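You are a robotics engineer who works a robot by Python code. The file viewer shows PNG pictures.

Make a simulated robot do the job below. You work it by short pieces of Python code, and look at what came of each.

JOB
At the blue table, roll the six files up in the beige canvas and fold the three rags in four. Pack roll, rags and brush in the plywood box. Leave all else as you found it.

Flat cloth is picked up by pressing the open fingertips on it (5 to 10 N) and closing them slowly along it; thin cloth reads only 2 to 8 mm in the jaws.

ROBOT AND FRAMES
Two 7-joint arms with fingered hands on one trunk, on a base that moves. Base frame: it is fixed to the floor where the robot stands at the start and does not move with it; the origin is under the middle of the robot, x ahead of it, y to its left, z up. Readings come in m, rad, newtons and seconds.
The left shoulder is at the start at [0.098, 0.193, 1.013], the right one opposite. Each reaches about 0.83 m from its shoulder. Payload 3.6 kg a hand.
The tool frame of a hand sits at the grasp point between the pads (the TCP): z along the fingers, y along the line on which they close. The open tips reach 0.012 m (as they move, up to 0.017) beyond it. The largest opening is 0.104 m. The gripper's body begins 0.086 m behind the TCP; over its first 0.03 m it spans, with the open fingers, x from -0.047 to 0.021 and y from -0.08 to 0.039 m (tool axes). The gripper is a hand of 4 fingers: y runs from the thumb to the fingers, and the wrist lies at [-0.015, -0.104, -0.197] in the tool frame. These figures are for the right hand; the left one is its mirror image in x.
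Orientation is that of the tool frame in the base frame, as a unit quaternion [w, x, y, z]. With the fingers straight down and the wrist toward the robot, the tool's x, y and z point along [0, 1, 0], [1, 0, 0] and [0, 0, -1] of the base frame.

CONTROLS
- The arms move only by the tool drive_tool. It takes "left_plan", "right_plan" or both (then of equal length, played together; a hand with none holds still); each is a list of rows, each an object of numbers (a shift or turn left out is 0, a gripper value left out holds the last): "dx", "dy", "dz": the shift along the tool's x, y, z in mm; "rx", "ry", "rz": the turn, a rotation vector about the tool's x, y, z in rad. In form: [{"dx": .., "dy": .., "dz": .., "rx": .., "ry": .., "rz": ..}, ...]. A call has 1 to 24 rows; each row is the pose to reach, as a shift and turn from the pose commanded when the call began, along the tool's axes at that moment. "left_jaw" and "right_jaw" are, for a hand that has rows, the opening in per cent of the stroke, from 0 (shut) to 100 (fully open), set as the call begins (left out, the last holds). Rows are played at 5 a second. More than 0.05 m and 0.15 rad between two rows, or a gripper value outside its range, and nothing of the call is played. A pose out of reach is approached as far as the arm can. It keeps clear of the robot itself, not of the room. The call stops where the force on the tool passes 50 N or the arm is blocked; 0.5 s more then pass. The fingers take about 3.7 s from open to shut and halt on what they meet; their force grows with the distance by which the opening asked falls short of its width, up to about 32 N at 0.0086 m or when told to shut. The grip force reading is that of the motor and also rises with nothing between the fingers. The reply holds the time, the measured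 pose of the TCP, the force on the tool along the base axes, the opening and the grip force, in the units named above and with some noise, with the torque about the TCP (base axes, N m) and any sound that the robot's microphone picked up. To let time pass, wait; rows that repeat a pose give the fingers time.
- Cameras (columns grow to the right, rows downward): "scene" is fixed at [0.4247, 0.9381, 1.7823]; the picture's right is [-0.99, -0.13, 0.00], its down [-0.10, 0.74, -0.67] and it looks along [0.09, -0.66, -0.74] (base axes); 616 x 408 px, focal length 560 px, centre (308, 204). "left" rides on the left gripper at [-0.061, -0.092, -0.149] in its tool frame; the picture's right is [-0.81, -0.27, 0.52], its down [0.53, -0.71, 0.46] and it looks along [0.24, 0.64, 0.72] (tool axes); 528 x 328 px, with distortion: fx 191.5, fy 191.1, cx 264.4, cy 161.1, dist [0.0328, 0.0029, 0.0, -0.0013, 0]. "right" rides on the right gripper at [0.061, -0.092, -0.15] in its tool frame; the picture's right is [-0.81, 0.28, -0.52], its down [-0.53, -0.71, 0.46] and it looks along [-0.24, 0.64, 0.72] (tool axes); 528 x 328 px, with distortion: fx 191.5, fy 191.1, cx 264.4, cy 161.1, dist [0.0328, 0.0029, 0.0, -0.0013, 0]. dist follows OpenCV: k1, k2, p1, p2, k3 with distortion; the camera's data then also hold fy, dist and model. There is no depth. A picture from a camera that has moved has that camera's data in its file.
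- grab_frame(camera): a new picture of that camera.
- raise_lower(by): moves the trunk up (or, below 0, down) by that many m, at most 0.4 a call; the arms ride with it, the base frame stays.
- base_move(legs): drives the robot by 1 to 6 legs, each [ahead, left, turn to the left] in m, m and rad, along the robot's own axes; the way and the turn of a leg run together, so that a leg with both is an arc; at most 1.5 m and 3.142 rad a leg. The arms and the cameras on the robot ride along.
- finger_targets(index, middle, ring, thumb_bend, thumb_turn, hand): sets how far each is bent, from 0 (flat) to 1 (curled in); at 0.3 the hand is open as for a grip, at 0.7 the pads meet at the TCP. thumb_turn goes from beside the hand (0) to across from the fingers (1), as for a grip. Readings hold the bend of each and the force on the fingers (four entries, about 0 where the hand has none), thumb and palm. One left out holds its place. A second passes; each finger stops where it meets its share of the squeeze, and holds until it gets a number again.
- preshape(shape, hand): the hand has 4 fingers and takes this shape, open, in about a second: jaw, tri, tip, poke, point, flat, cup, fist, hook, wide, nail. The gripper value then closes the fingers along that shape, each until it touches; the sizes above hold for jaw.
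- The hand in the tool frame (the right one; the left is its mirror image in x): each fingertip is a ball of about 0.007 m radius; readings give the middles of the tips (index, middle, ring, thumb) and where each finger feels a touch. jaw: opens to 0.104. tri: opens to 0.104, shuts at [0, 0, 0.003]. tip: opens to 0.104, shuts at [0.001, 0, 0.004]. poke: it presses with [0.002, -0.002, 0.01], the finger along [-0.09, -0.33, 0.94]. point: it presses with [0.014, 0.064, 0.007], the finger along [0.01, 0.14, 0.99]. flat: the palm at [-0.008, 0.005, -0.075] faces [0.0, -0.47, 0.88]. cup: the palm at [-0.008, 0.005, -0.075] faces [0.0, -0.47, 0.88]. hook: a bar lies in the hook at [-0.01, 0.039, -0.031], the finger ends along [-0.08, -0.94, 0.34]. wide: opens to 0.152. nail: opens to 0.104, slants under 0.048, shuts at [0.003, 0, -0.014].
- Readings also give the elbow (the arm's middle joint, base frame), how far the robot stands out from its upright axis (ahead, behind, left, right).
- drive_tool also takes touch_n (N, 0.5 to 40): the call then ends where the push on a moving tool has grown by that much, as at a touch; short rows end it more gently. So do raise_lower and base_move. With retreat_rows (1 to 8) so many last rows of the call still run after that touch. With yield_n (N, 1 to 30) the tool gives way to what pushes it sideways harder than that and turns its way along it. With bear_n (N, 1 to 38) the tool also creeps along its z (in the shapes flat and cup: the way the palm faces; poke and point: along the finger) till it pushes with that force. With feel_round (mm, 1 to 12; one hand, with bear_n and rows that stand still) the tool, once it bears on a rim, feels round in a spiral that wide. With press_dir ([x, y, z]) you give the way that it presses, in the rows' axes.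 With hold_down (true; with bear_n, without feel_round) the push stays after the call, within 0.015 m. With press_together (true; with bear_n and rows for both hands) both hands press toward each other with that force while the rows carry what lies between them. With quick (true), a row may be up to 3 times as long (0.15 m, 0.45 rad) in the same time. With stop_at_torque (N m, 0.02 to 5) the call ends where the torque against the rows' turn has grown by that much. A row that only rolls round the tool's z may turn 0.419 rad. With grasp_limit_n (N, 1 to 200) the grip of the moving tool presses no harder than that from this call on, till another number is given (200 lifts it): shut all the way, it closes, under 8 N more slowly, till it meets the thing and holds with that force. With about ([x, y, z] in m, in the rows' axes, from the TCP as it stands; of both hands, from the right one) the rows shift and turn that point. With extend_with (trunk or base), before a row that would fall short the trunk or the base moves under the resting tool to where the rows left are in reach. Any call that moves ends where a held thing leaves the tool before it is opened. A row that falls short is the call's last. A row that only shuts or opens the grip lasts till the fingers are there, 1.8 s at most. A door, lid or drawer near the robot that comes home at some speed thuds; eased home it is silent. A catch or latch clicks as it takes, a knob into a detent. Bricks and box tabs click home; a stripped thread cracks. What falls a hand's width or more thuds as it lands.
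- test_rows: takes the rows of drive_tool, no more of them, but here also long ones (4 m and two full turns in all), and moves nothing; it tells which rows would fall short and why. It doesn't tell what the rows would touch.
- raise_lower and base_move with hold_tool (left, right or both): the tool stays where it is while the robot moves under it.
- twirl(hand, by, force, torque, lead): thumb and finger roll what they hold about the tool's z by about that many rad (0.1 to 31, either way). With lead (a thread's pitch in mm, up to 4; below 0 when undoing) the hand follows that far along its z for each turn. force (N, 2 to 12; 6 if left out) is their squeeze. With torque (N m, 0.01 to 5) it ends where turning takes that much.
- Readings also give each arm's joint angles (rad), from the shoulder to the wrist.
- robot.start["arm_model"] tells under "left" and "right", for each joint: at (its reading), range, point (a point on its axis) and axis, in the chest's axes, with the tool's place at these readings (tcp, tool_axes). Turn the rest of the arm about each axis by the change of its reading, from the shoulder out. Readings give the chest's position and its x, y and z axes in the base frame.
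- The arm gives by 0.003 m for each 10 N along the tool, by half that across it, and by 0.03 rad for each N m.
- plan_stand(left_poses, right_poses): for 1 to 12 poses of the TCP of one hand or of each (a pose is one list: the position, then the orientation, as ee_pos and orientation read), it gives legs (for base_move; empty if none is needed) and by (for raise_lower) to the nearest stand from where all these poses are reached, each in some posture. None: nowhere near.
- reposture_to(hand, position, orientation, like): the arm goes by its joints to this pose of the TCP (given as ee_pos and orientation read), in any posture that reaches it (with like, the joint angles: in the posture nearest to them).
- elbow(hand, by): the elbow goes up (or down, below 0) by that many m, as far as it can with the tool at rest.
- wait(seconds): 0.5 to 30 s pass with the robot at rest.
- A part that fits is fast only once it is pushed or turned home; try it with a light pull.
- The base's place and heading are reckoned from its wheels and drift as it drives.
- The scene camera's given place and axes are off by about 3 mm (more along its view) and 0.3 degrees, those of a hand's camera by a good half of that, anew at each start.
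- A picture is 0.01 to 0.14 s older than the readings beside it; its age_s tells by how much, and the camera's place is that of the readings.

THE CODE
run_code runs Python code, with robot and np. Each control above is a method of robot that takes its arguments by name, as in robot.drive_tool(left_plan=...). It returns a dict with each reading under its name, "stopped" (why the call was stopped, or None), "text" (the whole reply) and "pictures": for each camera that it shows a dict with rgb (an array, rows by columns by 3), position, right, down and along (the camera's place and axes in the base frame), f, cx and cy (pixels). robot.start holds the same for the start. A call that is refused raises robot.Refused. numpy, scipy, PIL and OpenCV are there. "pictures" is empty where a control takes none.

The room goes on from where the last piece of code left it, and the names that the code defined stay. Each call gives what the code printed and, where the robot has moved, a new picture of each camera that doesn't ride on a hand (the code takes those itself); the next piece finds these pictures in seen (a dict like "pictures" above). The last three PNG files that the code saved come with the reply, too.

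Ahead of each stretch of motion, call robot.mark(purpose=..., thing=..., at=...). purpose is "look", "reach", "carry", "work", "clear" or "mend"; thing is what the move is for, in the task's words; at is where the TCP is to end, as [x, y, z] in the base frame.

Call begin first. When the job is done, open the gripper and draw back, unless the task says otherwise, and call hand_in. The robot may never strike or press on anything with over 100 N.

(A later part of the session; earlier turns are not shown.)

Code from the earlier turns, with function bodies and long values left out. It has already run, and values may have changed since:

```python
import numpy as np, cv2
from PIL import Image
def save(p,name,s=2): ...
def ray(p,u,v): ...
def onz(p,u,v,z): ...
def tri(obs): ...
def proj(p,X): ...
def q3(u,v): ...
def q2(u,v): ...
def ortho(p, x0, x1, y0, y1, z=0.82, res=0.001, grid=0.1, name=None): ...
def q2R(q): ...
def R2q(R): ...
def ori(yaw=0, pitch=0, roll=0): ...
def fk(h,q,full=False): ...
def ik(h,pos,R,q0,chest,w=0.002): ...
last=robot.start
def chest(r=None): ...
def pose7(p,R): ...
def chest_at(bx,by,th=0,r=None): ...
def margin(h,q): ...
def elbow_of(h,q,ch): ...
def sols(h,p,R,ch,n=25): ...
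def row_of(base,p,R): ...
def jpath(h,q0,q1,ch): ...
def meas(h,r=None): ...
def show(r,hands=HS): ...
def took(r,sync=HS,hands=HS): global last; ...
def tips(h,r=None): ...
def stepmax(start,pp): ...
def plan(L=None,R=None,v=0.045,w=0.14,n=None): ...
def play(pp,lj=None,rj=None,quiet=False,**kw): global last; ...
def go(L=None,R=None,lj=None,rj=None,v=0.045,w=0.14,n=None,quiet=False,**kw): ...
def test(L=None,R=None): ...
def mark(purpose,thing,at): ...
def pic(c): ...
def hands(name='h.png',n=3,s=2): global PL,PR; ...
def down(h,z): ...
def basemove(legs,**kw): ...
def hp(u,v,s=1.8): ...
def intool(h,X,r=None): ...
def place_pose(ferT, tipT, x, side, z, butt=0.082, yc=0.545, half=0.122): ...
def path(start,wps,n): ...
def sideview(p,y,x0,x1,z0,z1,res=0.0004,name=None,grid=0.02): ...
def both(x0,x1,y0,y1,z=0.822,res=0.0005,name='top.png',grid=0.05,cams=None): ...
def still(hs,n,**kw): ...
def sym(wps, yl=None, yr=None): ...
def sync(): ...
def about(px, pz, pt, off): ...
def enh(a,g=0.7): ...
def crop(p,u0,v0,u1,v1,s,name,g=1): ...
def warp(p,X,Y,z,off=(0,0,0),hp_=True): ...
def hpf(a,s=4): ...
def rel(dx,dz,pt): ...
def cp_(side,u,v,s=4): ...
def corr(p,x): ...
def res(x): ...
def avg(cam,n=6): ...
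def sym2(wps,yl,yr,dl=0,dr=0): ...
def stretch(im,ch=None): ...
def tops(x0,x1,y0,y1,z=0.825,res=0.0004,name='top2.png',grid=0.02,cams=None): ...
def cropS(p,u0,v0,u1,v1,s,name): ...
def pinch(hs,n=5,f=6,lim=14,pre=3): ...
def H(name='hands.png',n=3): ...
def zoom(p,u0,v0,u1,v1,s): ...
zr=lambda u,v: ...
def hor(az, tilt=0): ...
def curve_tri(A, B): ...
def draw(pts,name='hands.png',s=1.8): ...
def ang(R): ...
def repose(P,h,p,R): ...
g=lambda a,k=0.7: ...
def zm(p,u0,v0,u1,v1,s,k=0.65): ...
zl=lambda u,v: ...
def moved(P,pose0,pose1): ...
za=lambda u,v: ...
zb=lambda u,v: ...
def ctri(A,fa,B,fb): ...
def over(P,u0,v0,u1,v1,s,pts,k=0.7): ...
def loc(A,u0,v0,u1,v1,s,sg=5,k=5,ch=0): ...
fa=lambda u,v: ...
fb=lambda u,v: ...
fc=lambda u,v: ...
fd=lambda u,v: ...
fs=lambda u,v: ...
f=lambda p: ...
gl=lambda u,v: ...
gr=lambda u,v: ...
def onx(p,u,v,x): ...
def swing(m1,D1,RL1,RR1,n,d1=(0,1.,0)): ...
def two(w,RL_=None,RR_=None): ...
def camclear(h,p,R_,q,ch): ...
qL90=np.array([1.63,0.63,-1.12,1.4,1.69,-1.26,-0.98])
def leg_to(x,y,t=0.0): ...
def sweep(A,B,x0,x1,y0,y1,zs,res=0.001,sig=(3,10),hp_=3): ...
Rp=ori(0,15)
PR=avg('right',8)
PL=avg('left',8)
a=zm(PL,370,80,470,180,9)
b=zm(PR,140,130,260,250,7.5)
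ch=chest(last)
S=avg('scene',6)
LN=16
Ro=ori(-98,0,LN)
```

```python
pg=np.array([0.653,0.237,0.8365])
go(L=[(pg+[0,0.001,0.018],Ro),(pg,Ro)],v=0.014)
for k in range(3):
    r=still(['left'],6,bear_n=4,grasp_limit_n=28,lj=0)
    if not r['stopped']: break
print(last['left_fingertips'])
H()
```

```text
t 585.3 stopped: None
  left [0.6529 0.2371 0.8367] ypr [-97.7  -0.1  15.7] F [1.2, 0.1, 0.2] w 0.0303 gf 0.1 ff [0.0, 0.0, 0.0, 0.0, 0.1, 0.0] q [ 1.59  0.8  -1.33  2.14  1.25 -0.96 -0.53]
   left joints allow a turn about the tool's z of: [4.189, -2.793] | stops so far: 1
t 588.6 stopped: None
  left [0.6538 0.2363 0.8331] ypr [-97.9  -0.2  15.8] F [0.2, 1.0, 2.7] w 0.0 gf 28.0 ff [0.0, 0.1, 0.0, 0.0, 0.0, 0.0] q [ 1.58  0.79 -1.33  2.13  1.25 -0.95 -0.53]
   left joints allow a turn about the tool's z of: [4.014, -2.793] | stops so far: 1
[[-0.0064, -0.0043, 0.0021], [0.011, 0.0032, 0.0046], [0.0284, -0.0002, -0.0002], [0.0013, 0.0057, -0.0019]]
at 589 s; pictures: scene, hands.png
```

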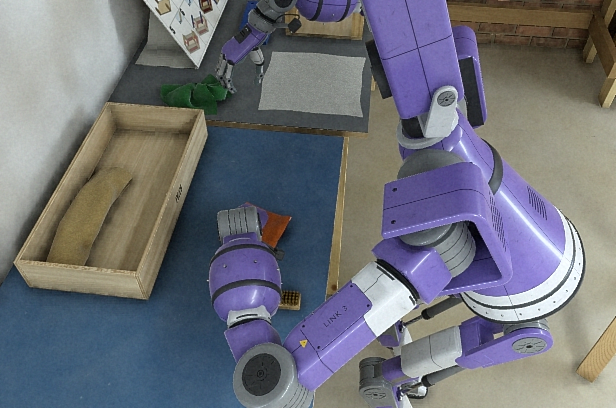

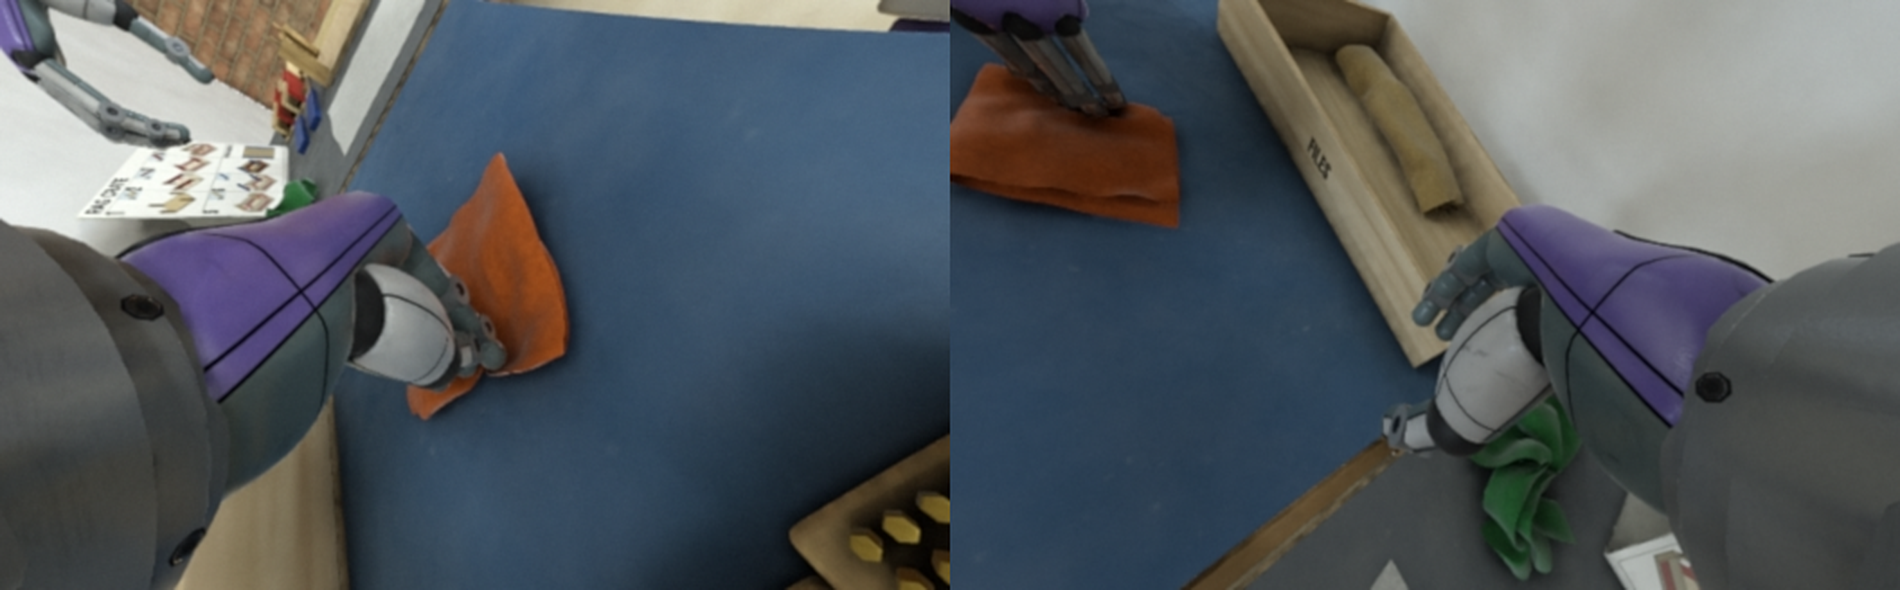

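```python
PL=avg('left',10);PR=avg('right',10)
a=zm(PL,210,130,330,250,7.5); b=zm(PR,0,10,140,140,6.9)
Image.fromarray(np.hstack([a[:890],b[:890]]).astype(np.uint8)).save('z.png')
tops(0.56,0.78,0.06,0.32,z=0.83,res=0.0003)
```

```text
at 589 s; pictures: z.png, top2.png
```

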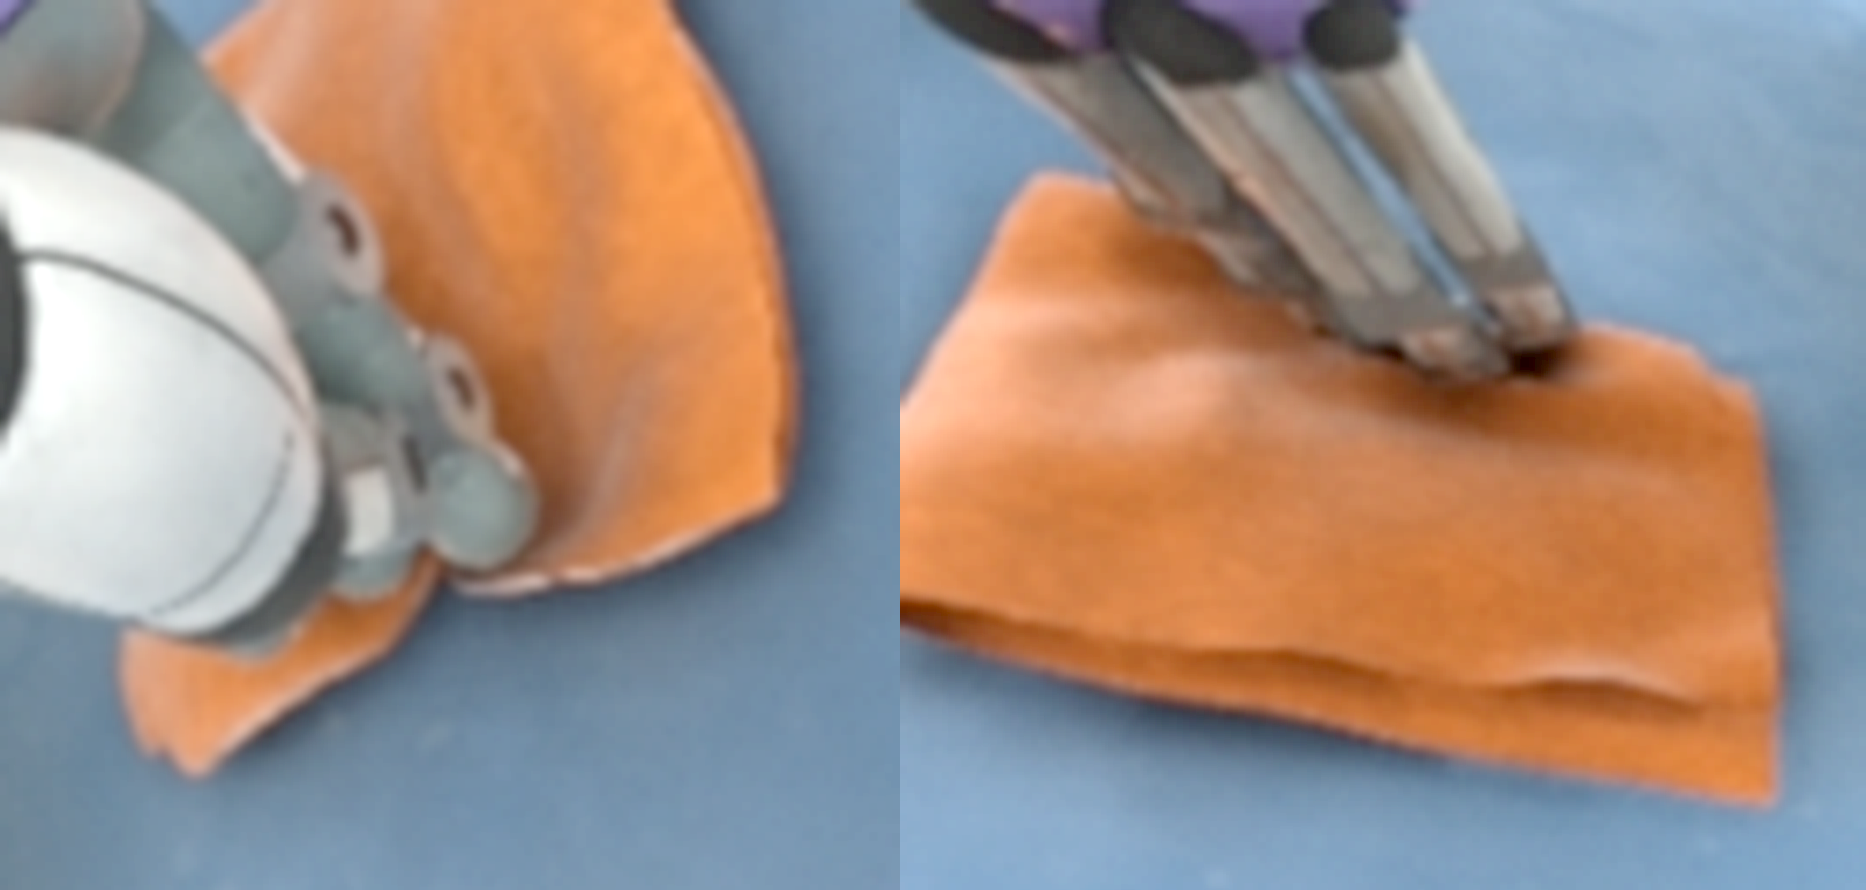

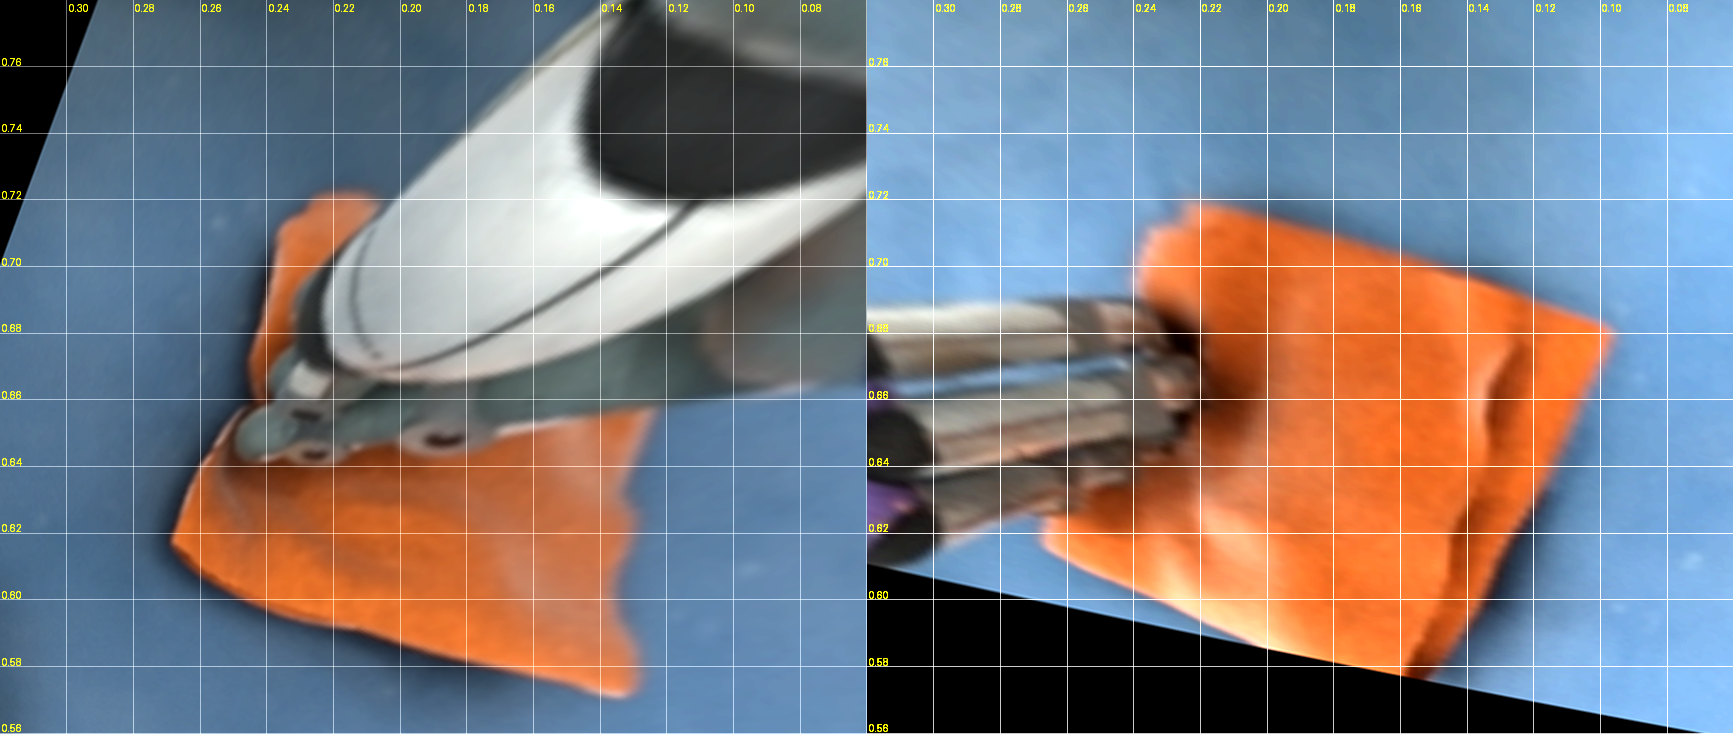

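```python
Ro2=ori(-107,20,LN)
mark('mend','orange rag',[0.662,0.25,0.842])
go(L=[((0.654,0.2365,0.848),Ro)],n=2,quiet=True)
go(L=[((0.658,0.25,0.866),ori(-102,9,LN)),((0.666,0.27,0.868),Ro2)],lj=42,v=0.02)
H()
tops(0.56,0.78,0.06,0.32,z=0.83,res=0.0003)
```

```text
t 591.0 stopped: None
  left [0.6663 0.2704 0.8671] ypr [-107.2   20.4   16.4] F [0.6, 0.5, -0.3] w 0.0437 gf 0.1 ff [0.0, 0.0, 0.0, 0.0, 0.0, 0.1] q [ 1.42  0.95 -1.11  1.95  1.99 -0.87 -1.31]
   left joints allow a turn about the tool's z of: [2.793, -0.524] | stops so far: 1
at 591 s; pictures: scene, hands.png, top2.png
```

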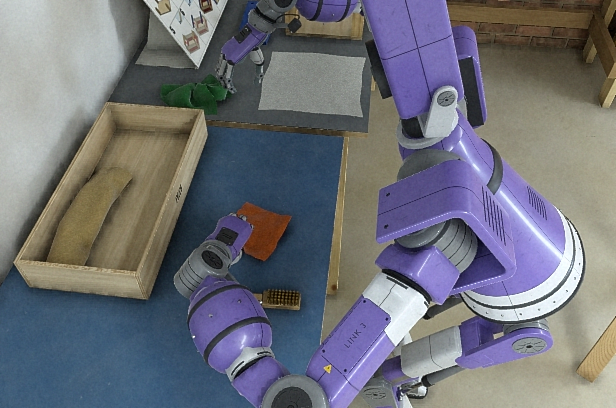

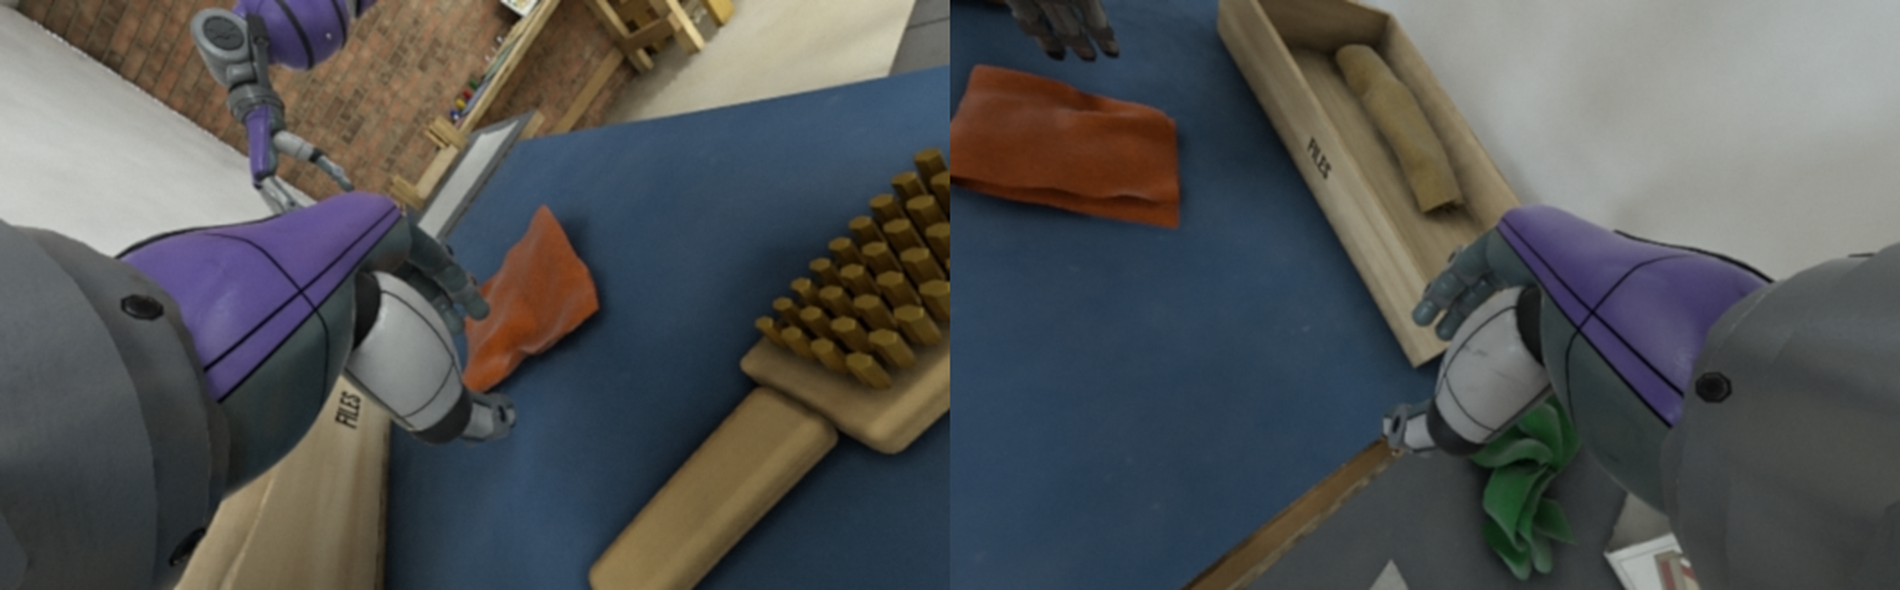

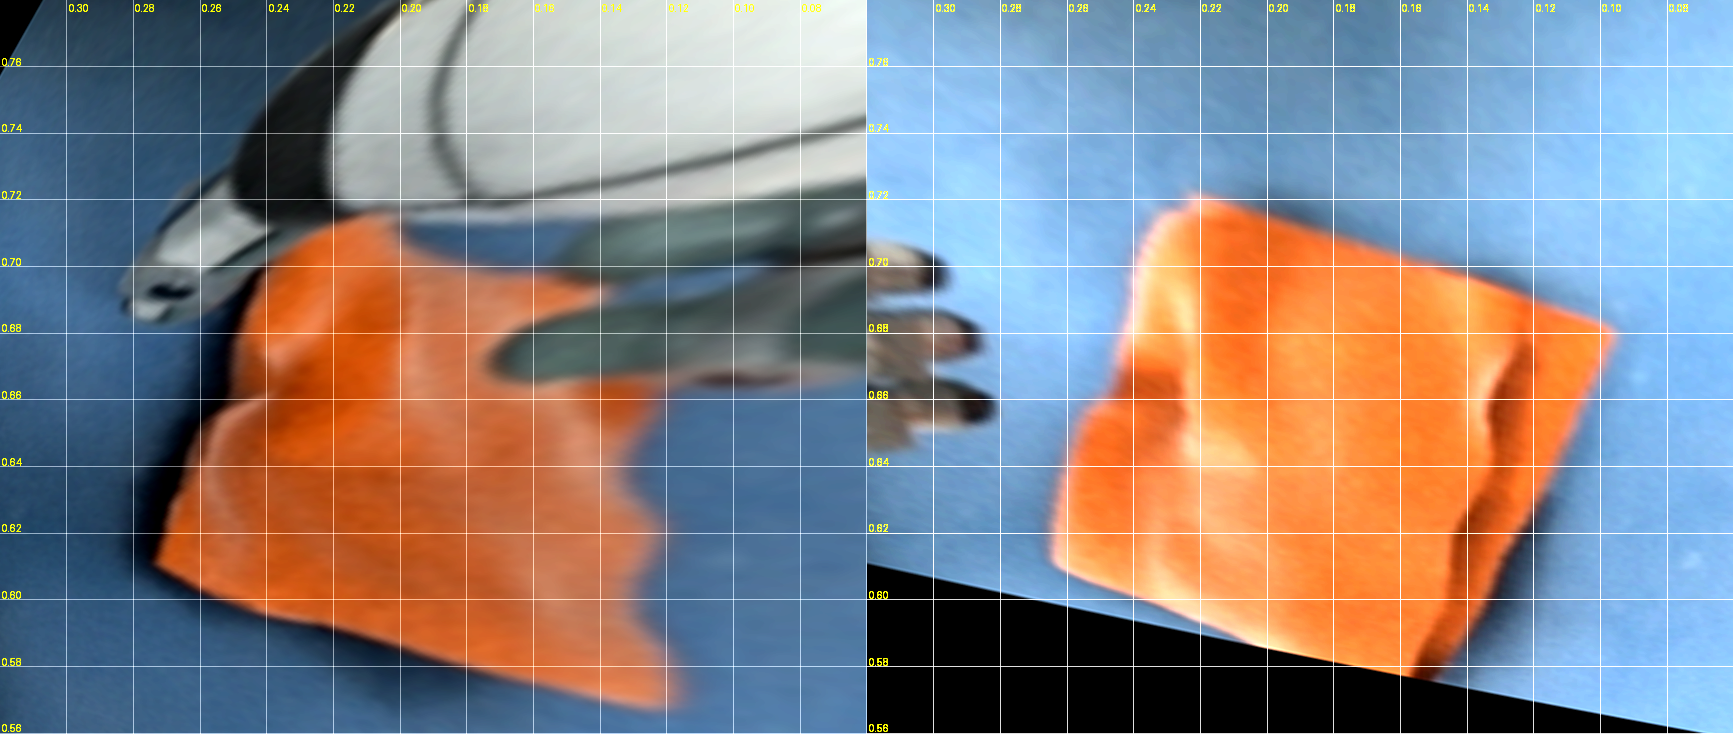

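```python
PL=avg('left',10);PR=avg('right',10);S=avg('scene',6)
a=zm(PL,245,105,345,230,7); b=zm(S,225,190,305,270,11)
Image.fromarray(np.hstack([a[:870],b[:870]]).astype(np.uint8)).save('z.png')
def omask(p,col='orange'):
    a=p['rgb'].astype(float)
    if col=='orange': return (a[...,0]-a[...,2])/(a.sum(2)+10)
    if col=='teal': return (a[...,1]-0.5*a[...,0]-0.5*a[...,2])/(a.sum(2)+10)
    if col=='purple': return (0.5*a[...,0]+0.5*a[...,2]-a[...,1])/(a.sum(2)+10)
from scipy.ndimage import map_coordinates
def edge_prof(cams,xs,y0,y1,col,thr):
    out=[]
    for x in xs:
        L_=[]
        for p in cams:
            m=omask(p,col);ln=[]
            for z in (0.825,0.845):
                ys=np.arange(y0,y1,0.0003);uv,d=proj(p,np.c_[np.full(len(ys),x),ys,np.full(len(ys),z)])
                v=map_coordinates(m,[uv[:,1],uv[:,0]],order=1);i=np.where(v>thr)[0]
                ln.append(ys[i.max()] if len(i) else np.nan)
            L_.append(ln)
        (a0,a1),(b0,b1)=L_;t=(a0-b0)/((b1-b0)-(a1-a0));out.append((x,a0+(a1-a0)*t,0.825+0.02*t))
    return np.array(out)
print(edge_prof((PL,PR),np.arange(0.62,0.71,0.01),0.2,0.29,'orange',0.1).round(4))
```

```text
[[0.62   0.2679 0.8264]
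 [0.63   0.2661 0.8271]
 [0.64   0.2628 0.8278]
 [0.65   0.2591 0.8282]
 [0.66   0.2516 0.8284]
 [0.67   0.2475 0.8275]
 [0.68   0.2458 0.8271]
 [0.69   0.2427 0.827 ]
 [0.7    0.239  0.829 ]]
at 591 s; pictures: z.png
```

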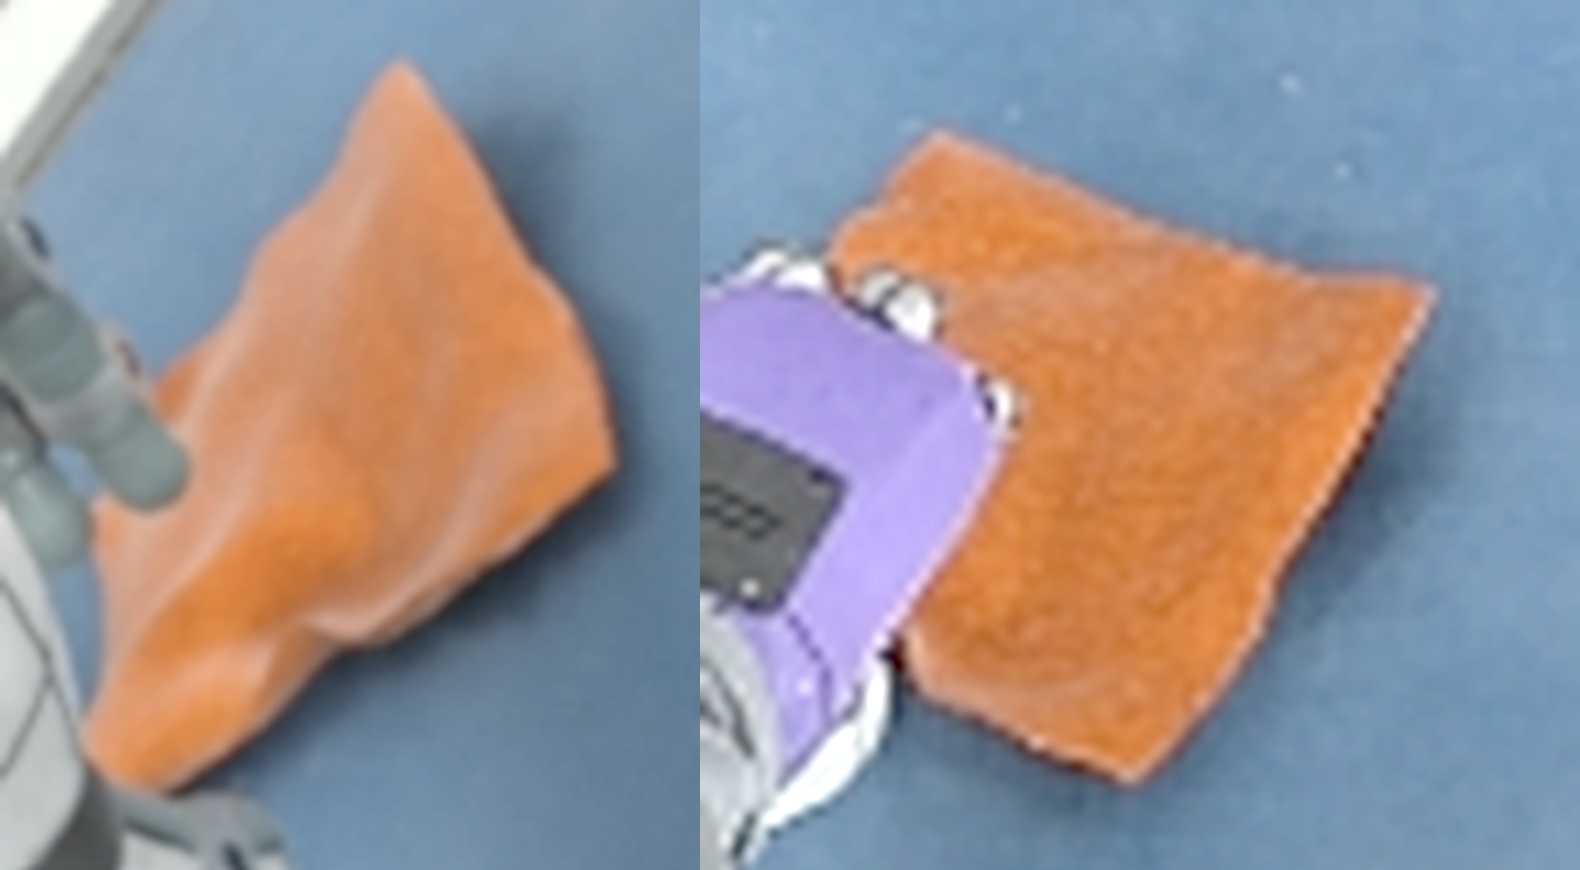

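```python
yw=-107;u=np.array([np.cos(np.radians(yw)),np.sin(np.radians(yw)),0])
E=np.array([0.655,0.256,0]);Fp=E+0.042*u
def tcp_for(jaw,z): return Fp-(0.007+0.052*jaw/100)*u+[0,0,z]
go(L=[(tcp_for(45,0.852),ori(yw,11,LN)),(tcp_for(45,0.8345),ori(yw,7,LN))],lj=45,v=0.012)
go(L=[(tcp_for(24,0.833),ori(yw,7,LN))],lj=24,n=4)
print(last['left_fingertips'],last.get('left_touch'))
H()
a=zm(PL,210,130,330,250,7.5); b=zm(PR,0,10,140,140,6.9)
Image.fromarray(np.hstack([a[:890],b[:890]]).astype(np.uint8)).save('z.png')
```

```text
t 592.6 stopped: None
  left [0.6522 0.2451 0.8363] ypr [-107.     7.1   16.4] F [-0.9, 1.5, 7.6] w 0.047 gf 0.0 ff [0.0, 0.0, 0.0, 0.0, 7.3, 0.0] q [ 1.55  0.86 -1.3   2.05  1.58 -0.86 -0.95]
   left joints allow a turn about the tool's z of: [4.014, -2.967] | stops so far: 1
t 594.1 stopped: None
  left [0.6485 0.2346 0.8319] ypr [-107.1    7.2   16.2] F [0.4, -0.7, 2.1] w 0.0178 gf 4.5 ff [0.0, 0.1, 0.0, 0.0, 0.0, 0.1] q [ 1.54  0.84 -1.31  2.06  1.54 -0.86 -0.92]
   left joints allow a turn about the tool's z of: [4.014, -2.967] | stops so far: 1
[[-0.0064, 0.0113, 0.0018], [0.011, 0.0132, 0.0022], [0.0279, 0.0117, -0.0002], [-0.0005, -0.0037, -0.0026]] None
at 595 s; pictures: scene, hands.png, z.png
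```

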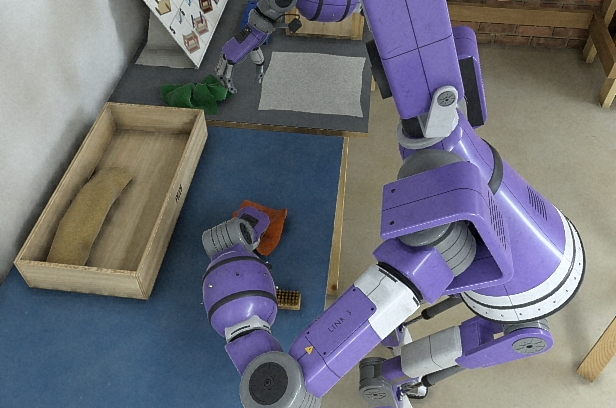

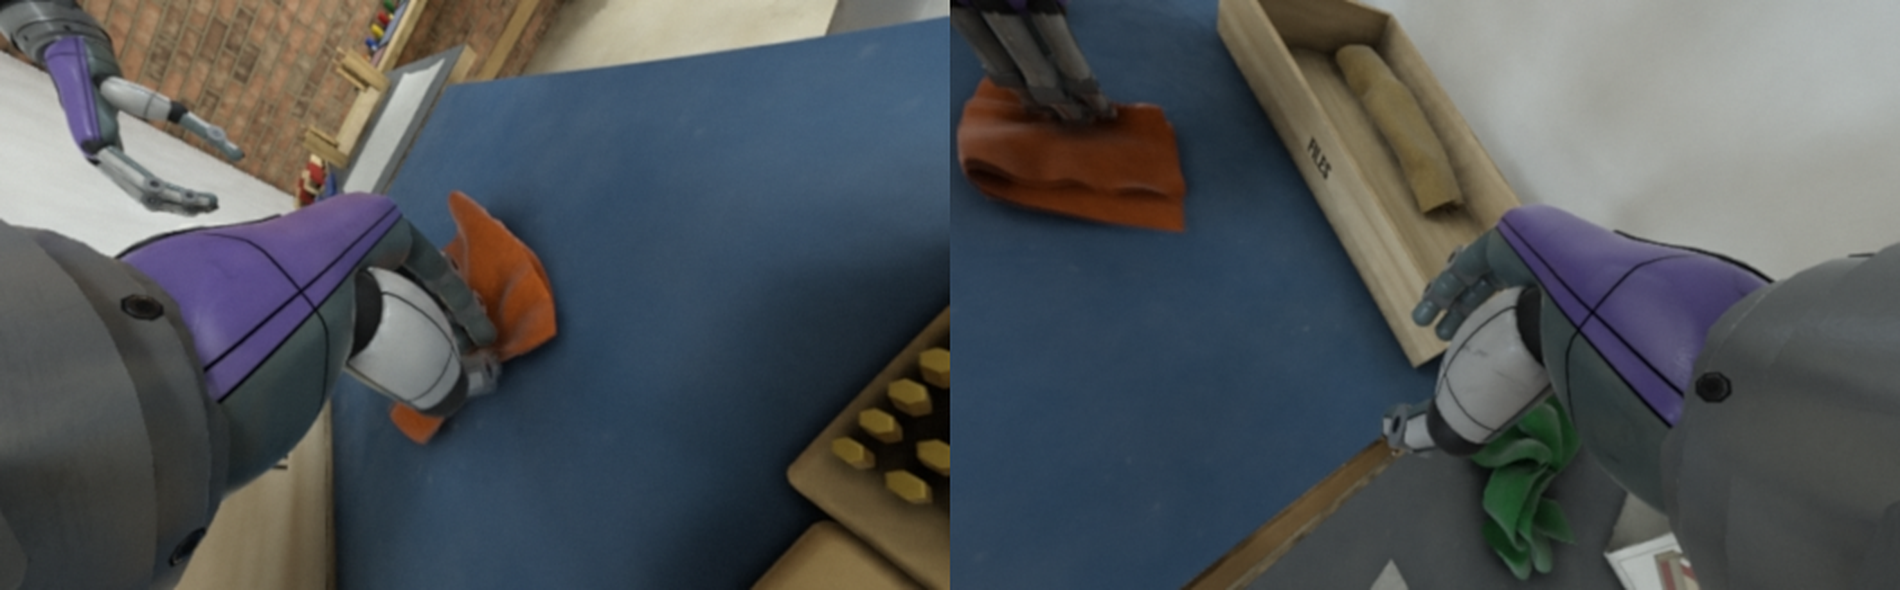

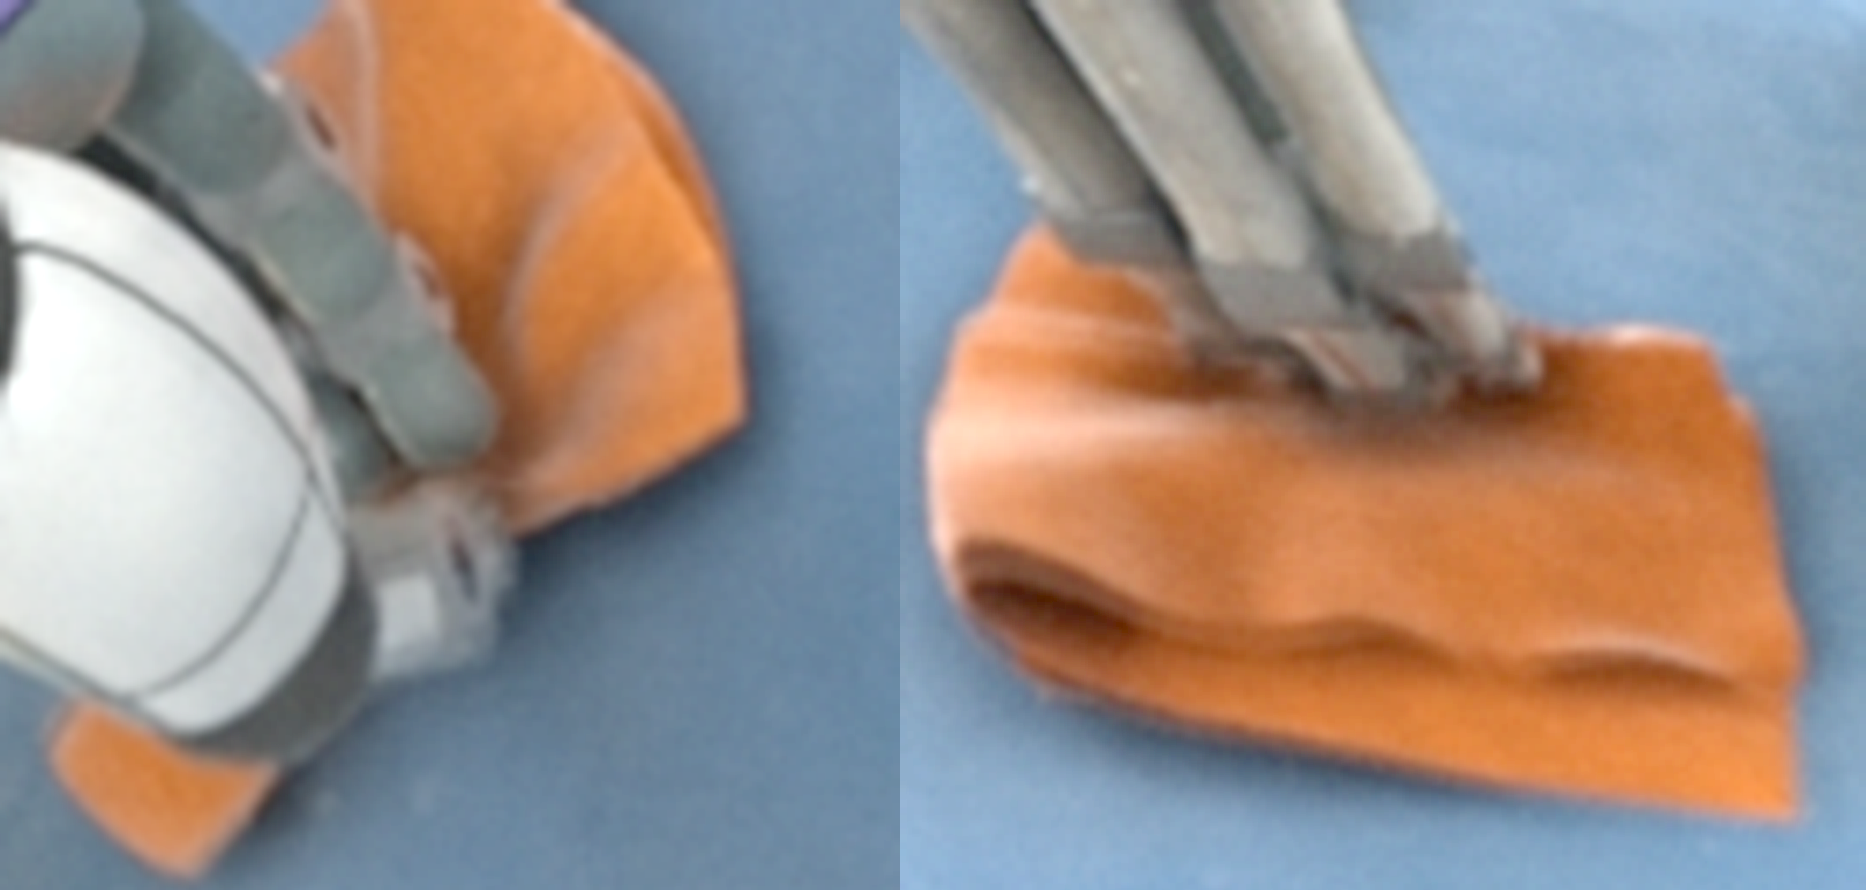

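```python
r=robot.grab_frame(camera='left');print({k:r[k] for k in r if k.startswith('left_') and 'joint' not in k})
H(n=6)
a=zm(PL,210,130,330,250,7.5); b=zm(PR,0,10,140,140,6.9)
Image.fromarray(np.hstack([a[:890],b[:890]]).astype(np.uint8)).save('z.png')
tops(0.56,0.78,0.06,0.32,z=0.83,res=0.0003)
```

```text
{}
at 596 s; pictures: hands.png, z.png, top2.png
```

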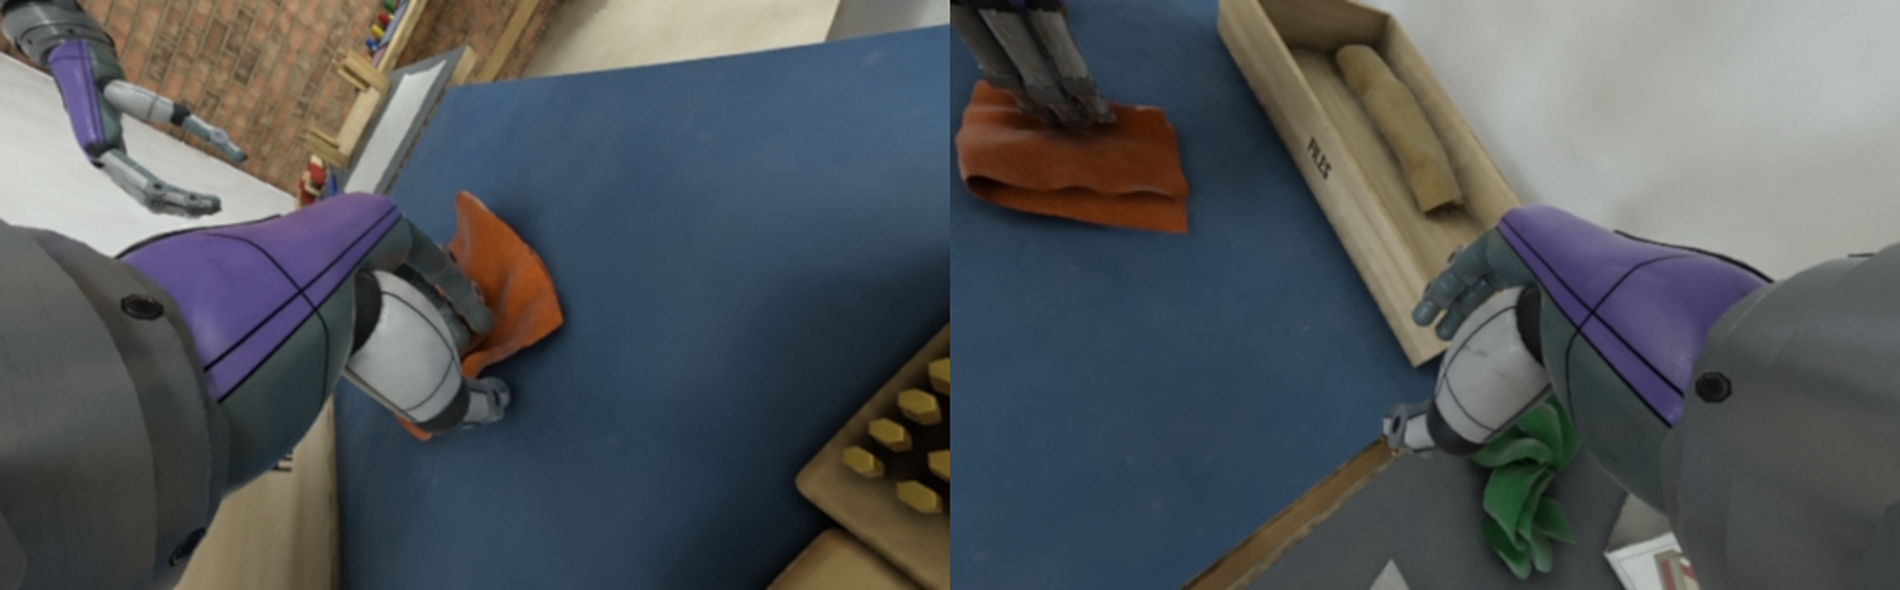

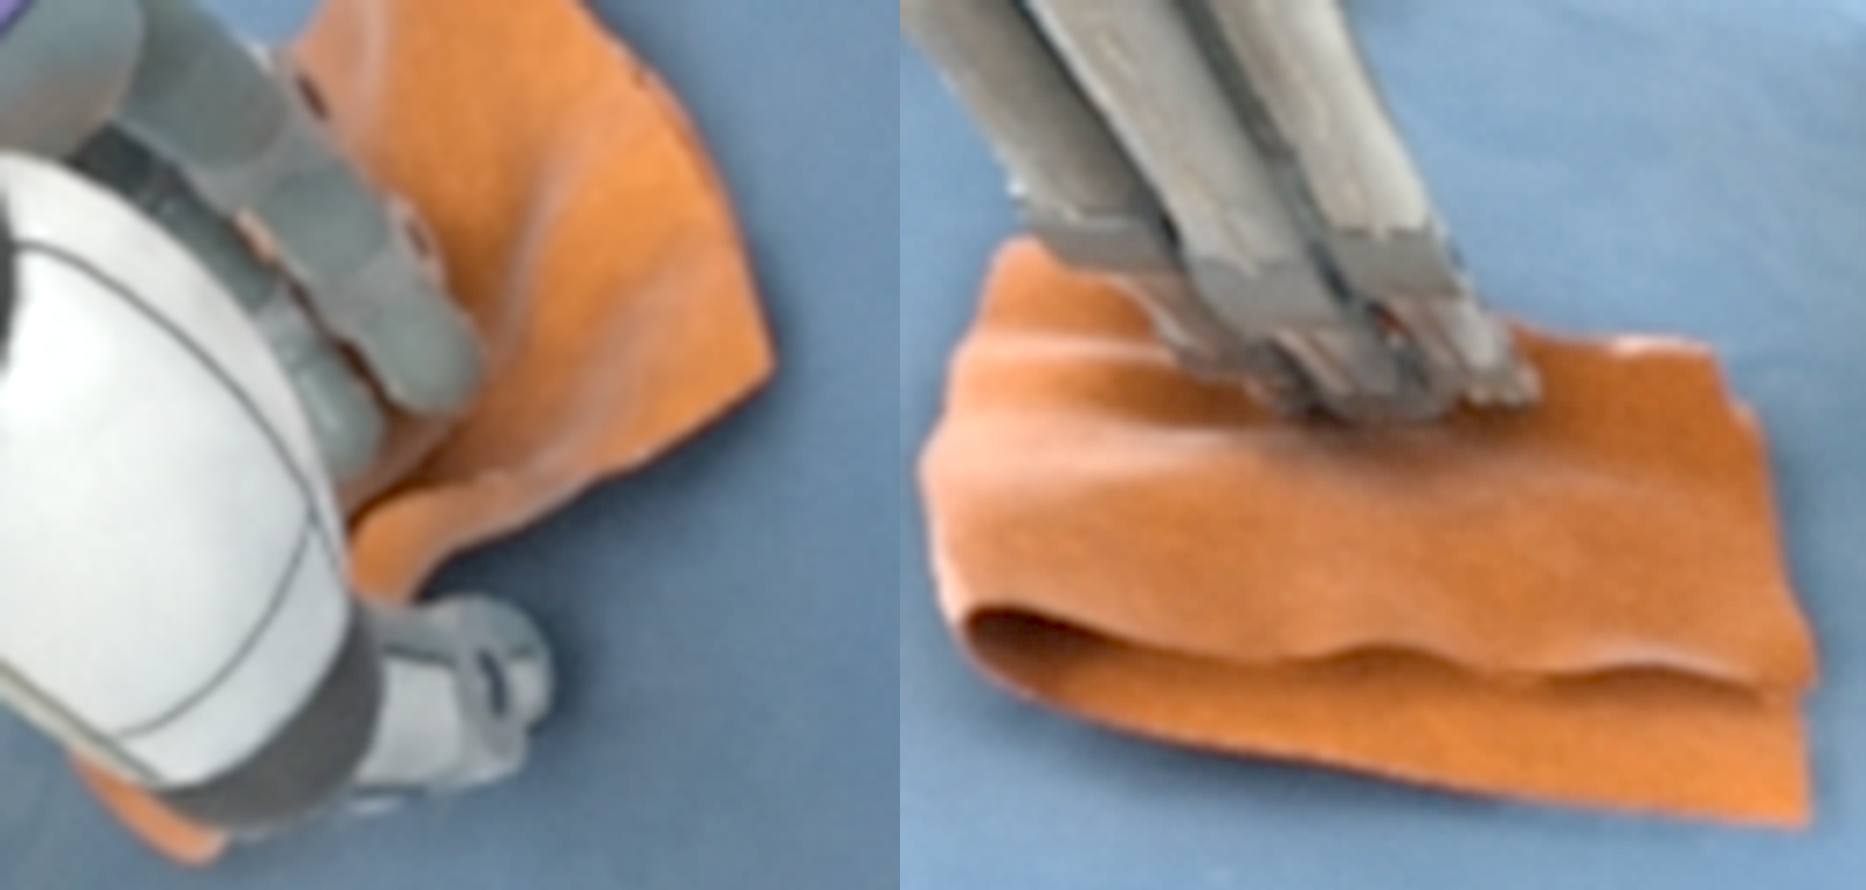

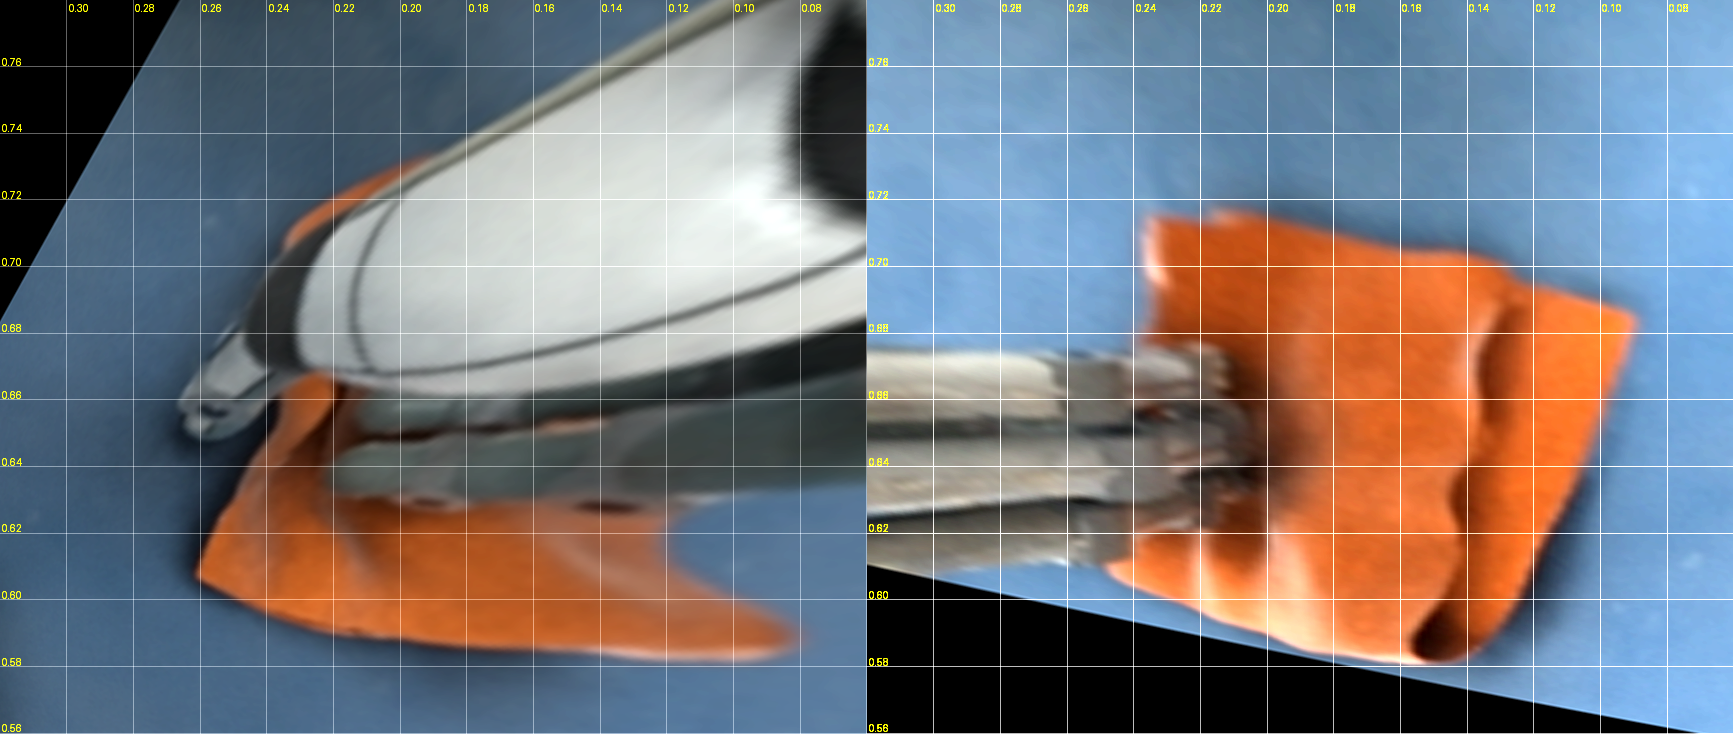

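```python
for k in range(3):
    r=go(L=[(tcp_for(12,0.8335),ori(yw,2,LN))],lj=0,n=6,grasp_limit_n=28)
    if not r['stopped']: break
print(last['left_fingertips'],last.get('left_touch'))
H(n=4)
a=zm(PL,210,130,330,250,7.5); b=zm(PR,0,10,140,140,6.9)
Image.fromarray(np.hstack([a[:890],b[:890]]).astype(np.uint8)).save('z.png')
```

```text
t 597.2 stopped: None
  left [0.6473 0.2289 0.8352] ypr [-106.8    2.4   16.2] F [1.8, -0.3, 7.3] w 0.0 gf 27.9 ff [0.0, 0.1, 0.1, 0.0, 0.0, 0.0] q [ 1.59  0.79 -1.33  2.09  1.43 -0.92 -0.78]
   left joints allow a turn about the tool's z of: [4.014, -2.967] | stops so far: 1
[[-0.0071, 0.0054, 0.0049], [0.0113, 0.0017, 0.0053], [0.0286, -0.0006, 0.0018], [0.0007, -0.0081, 0.004]] None
at 598 s; pictures: scene, hands.png, z.png
```

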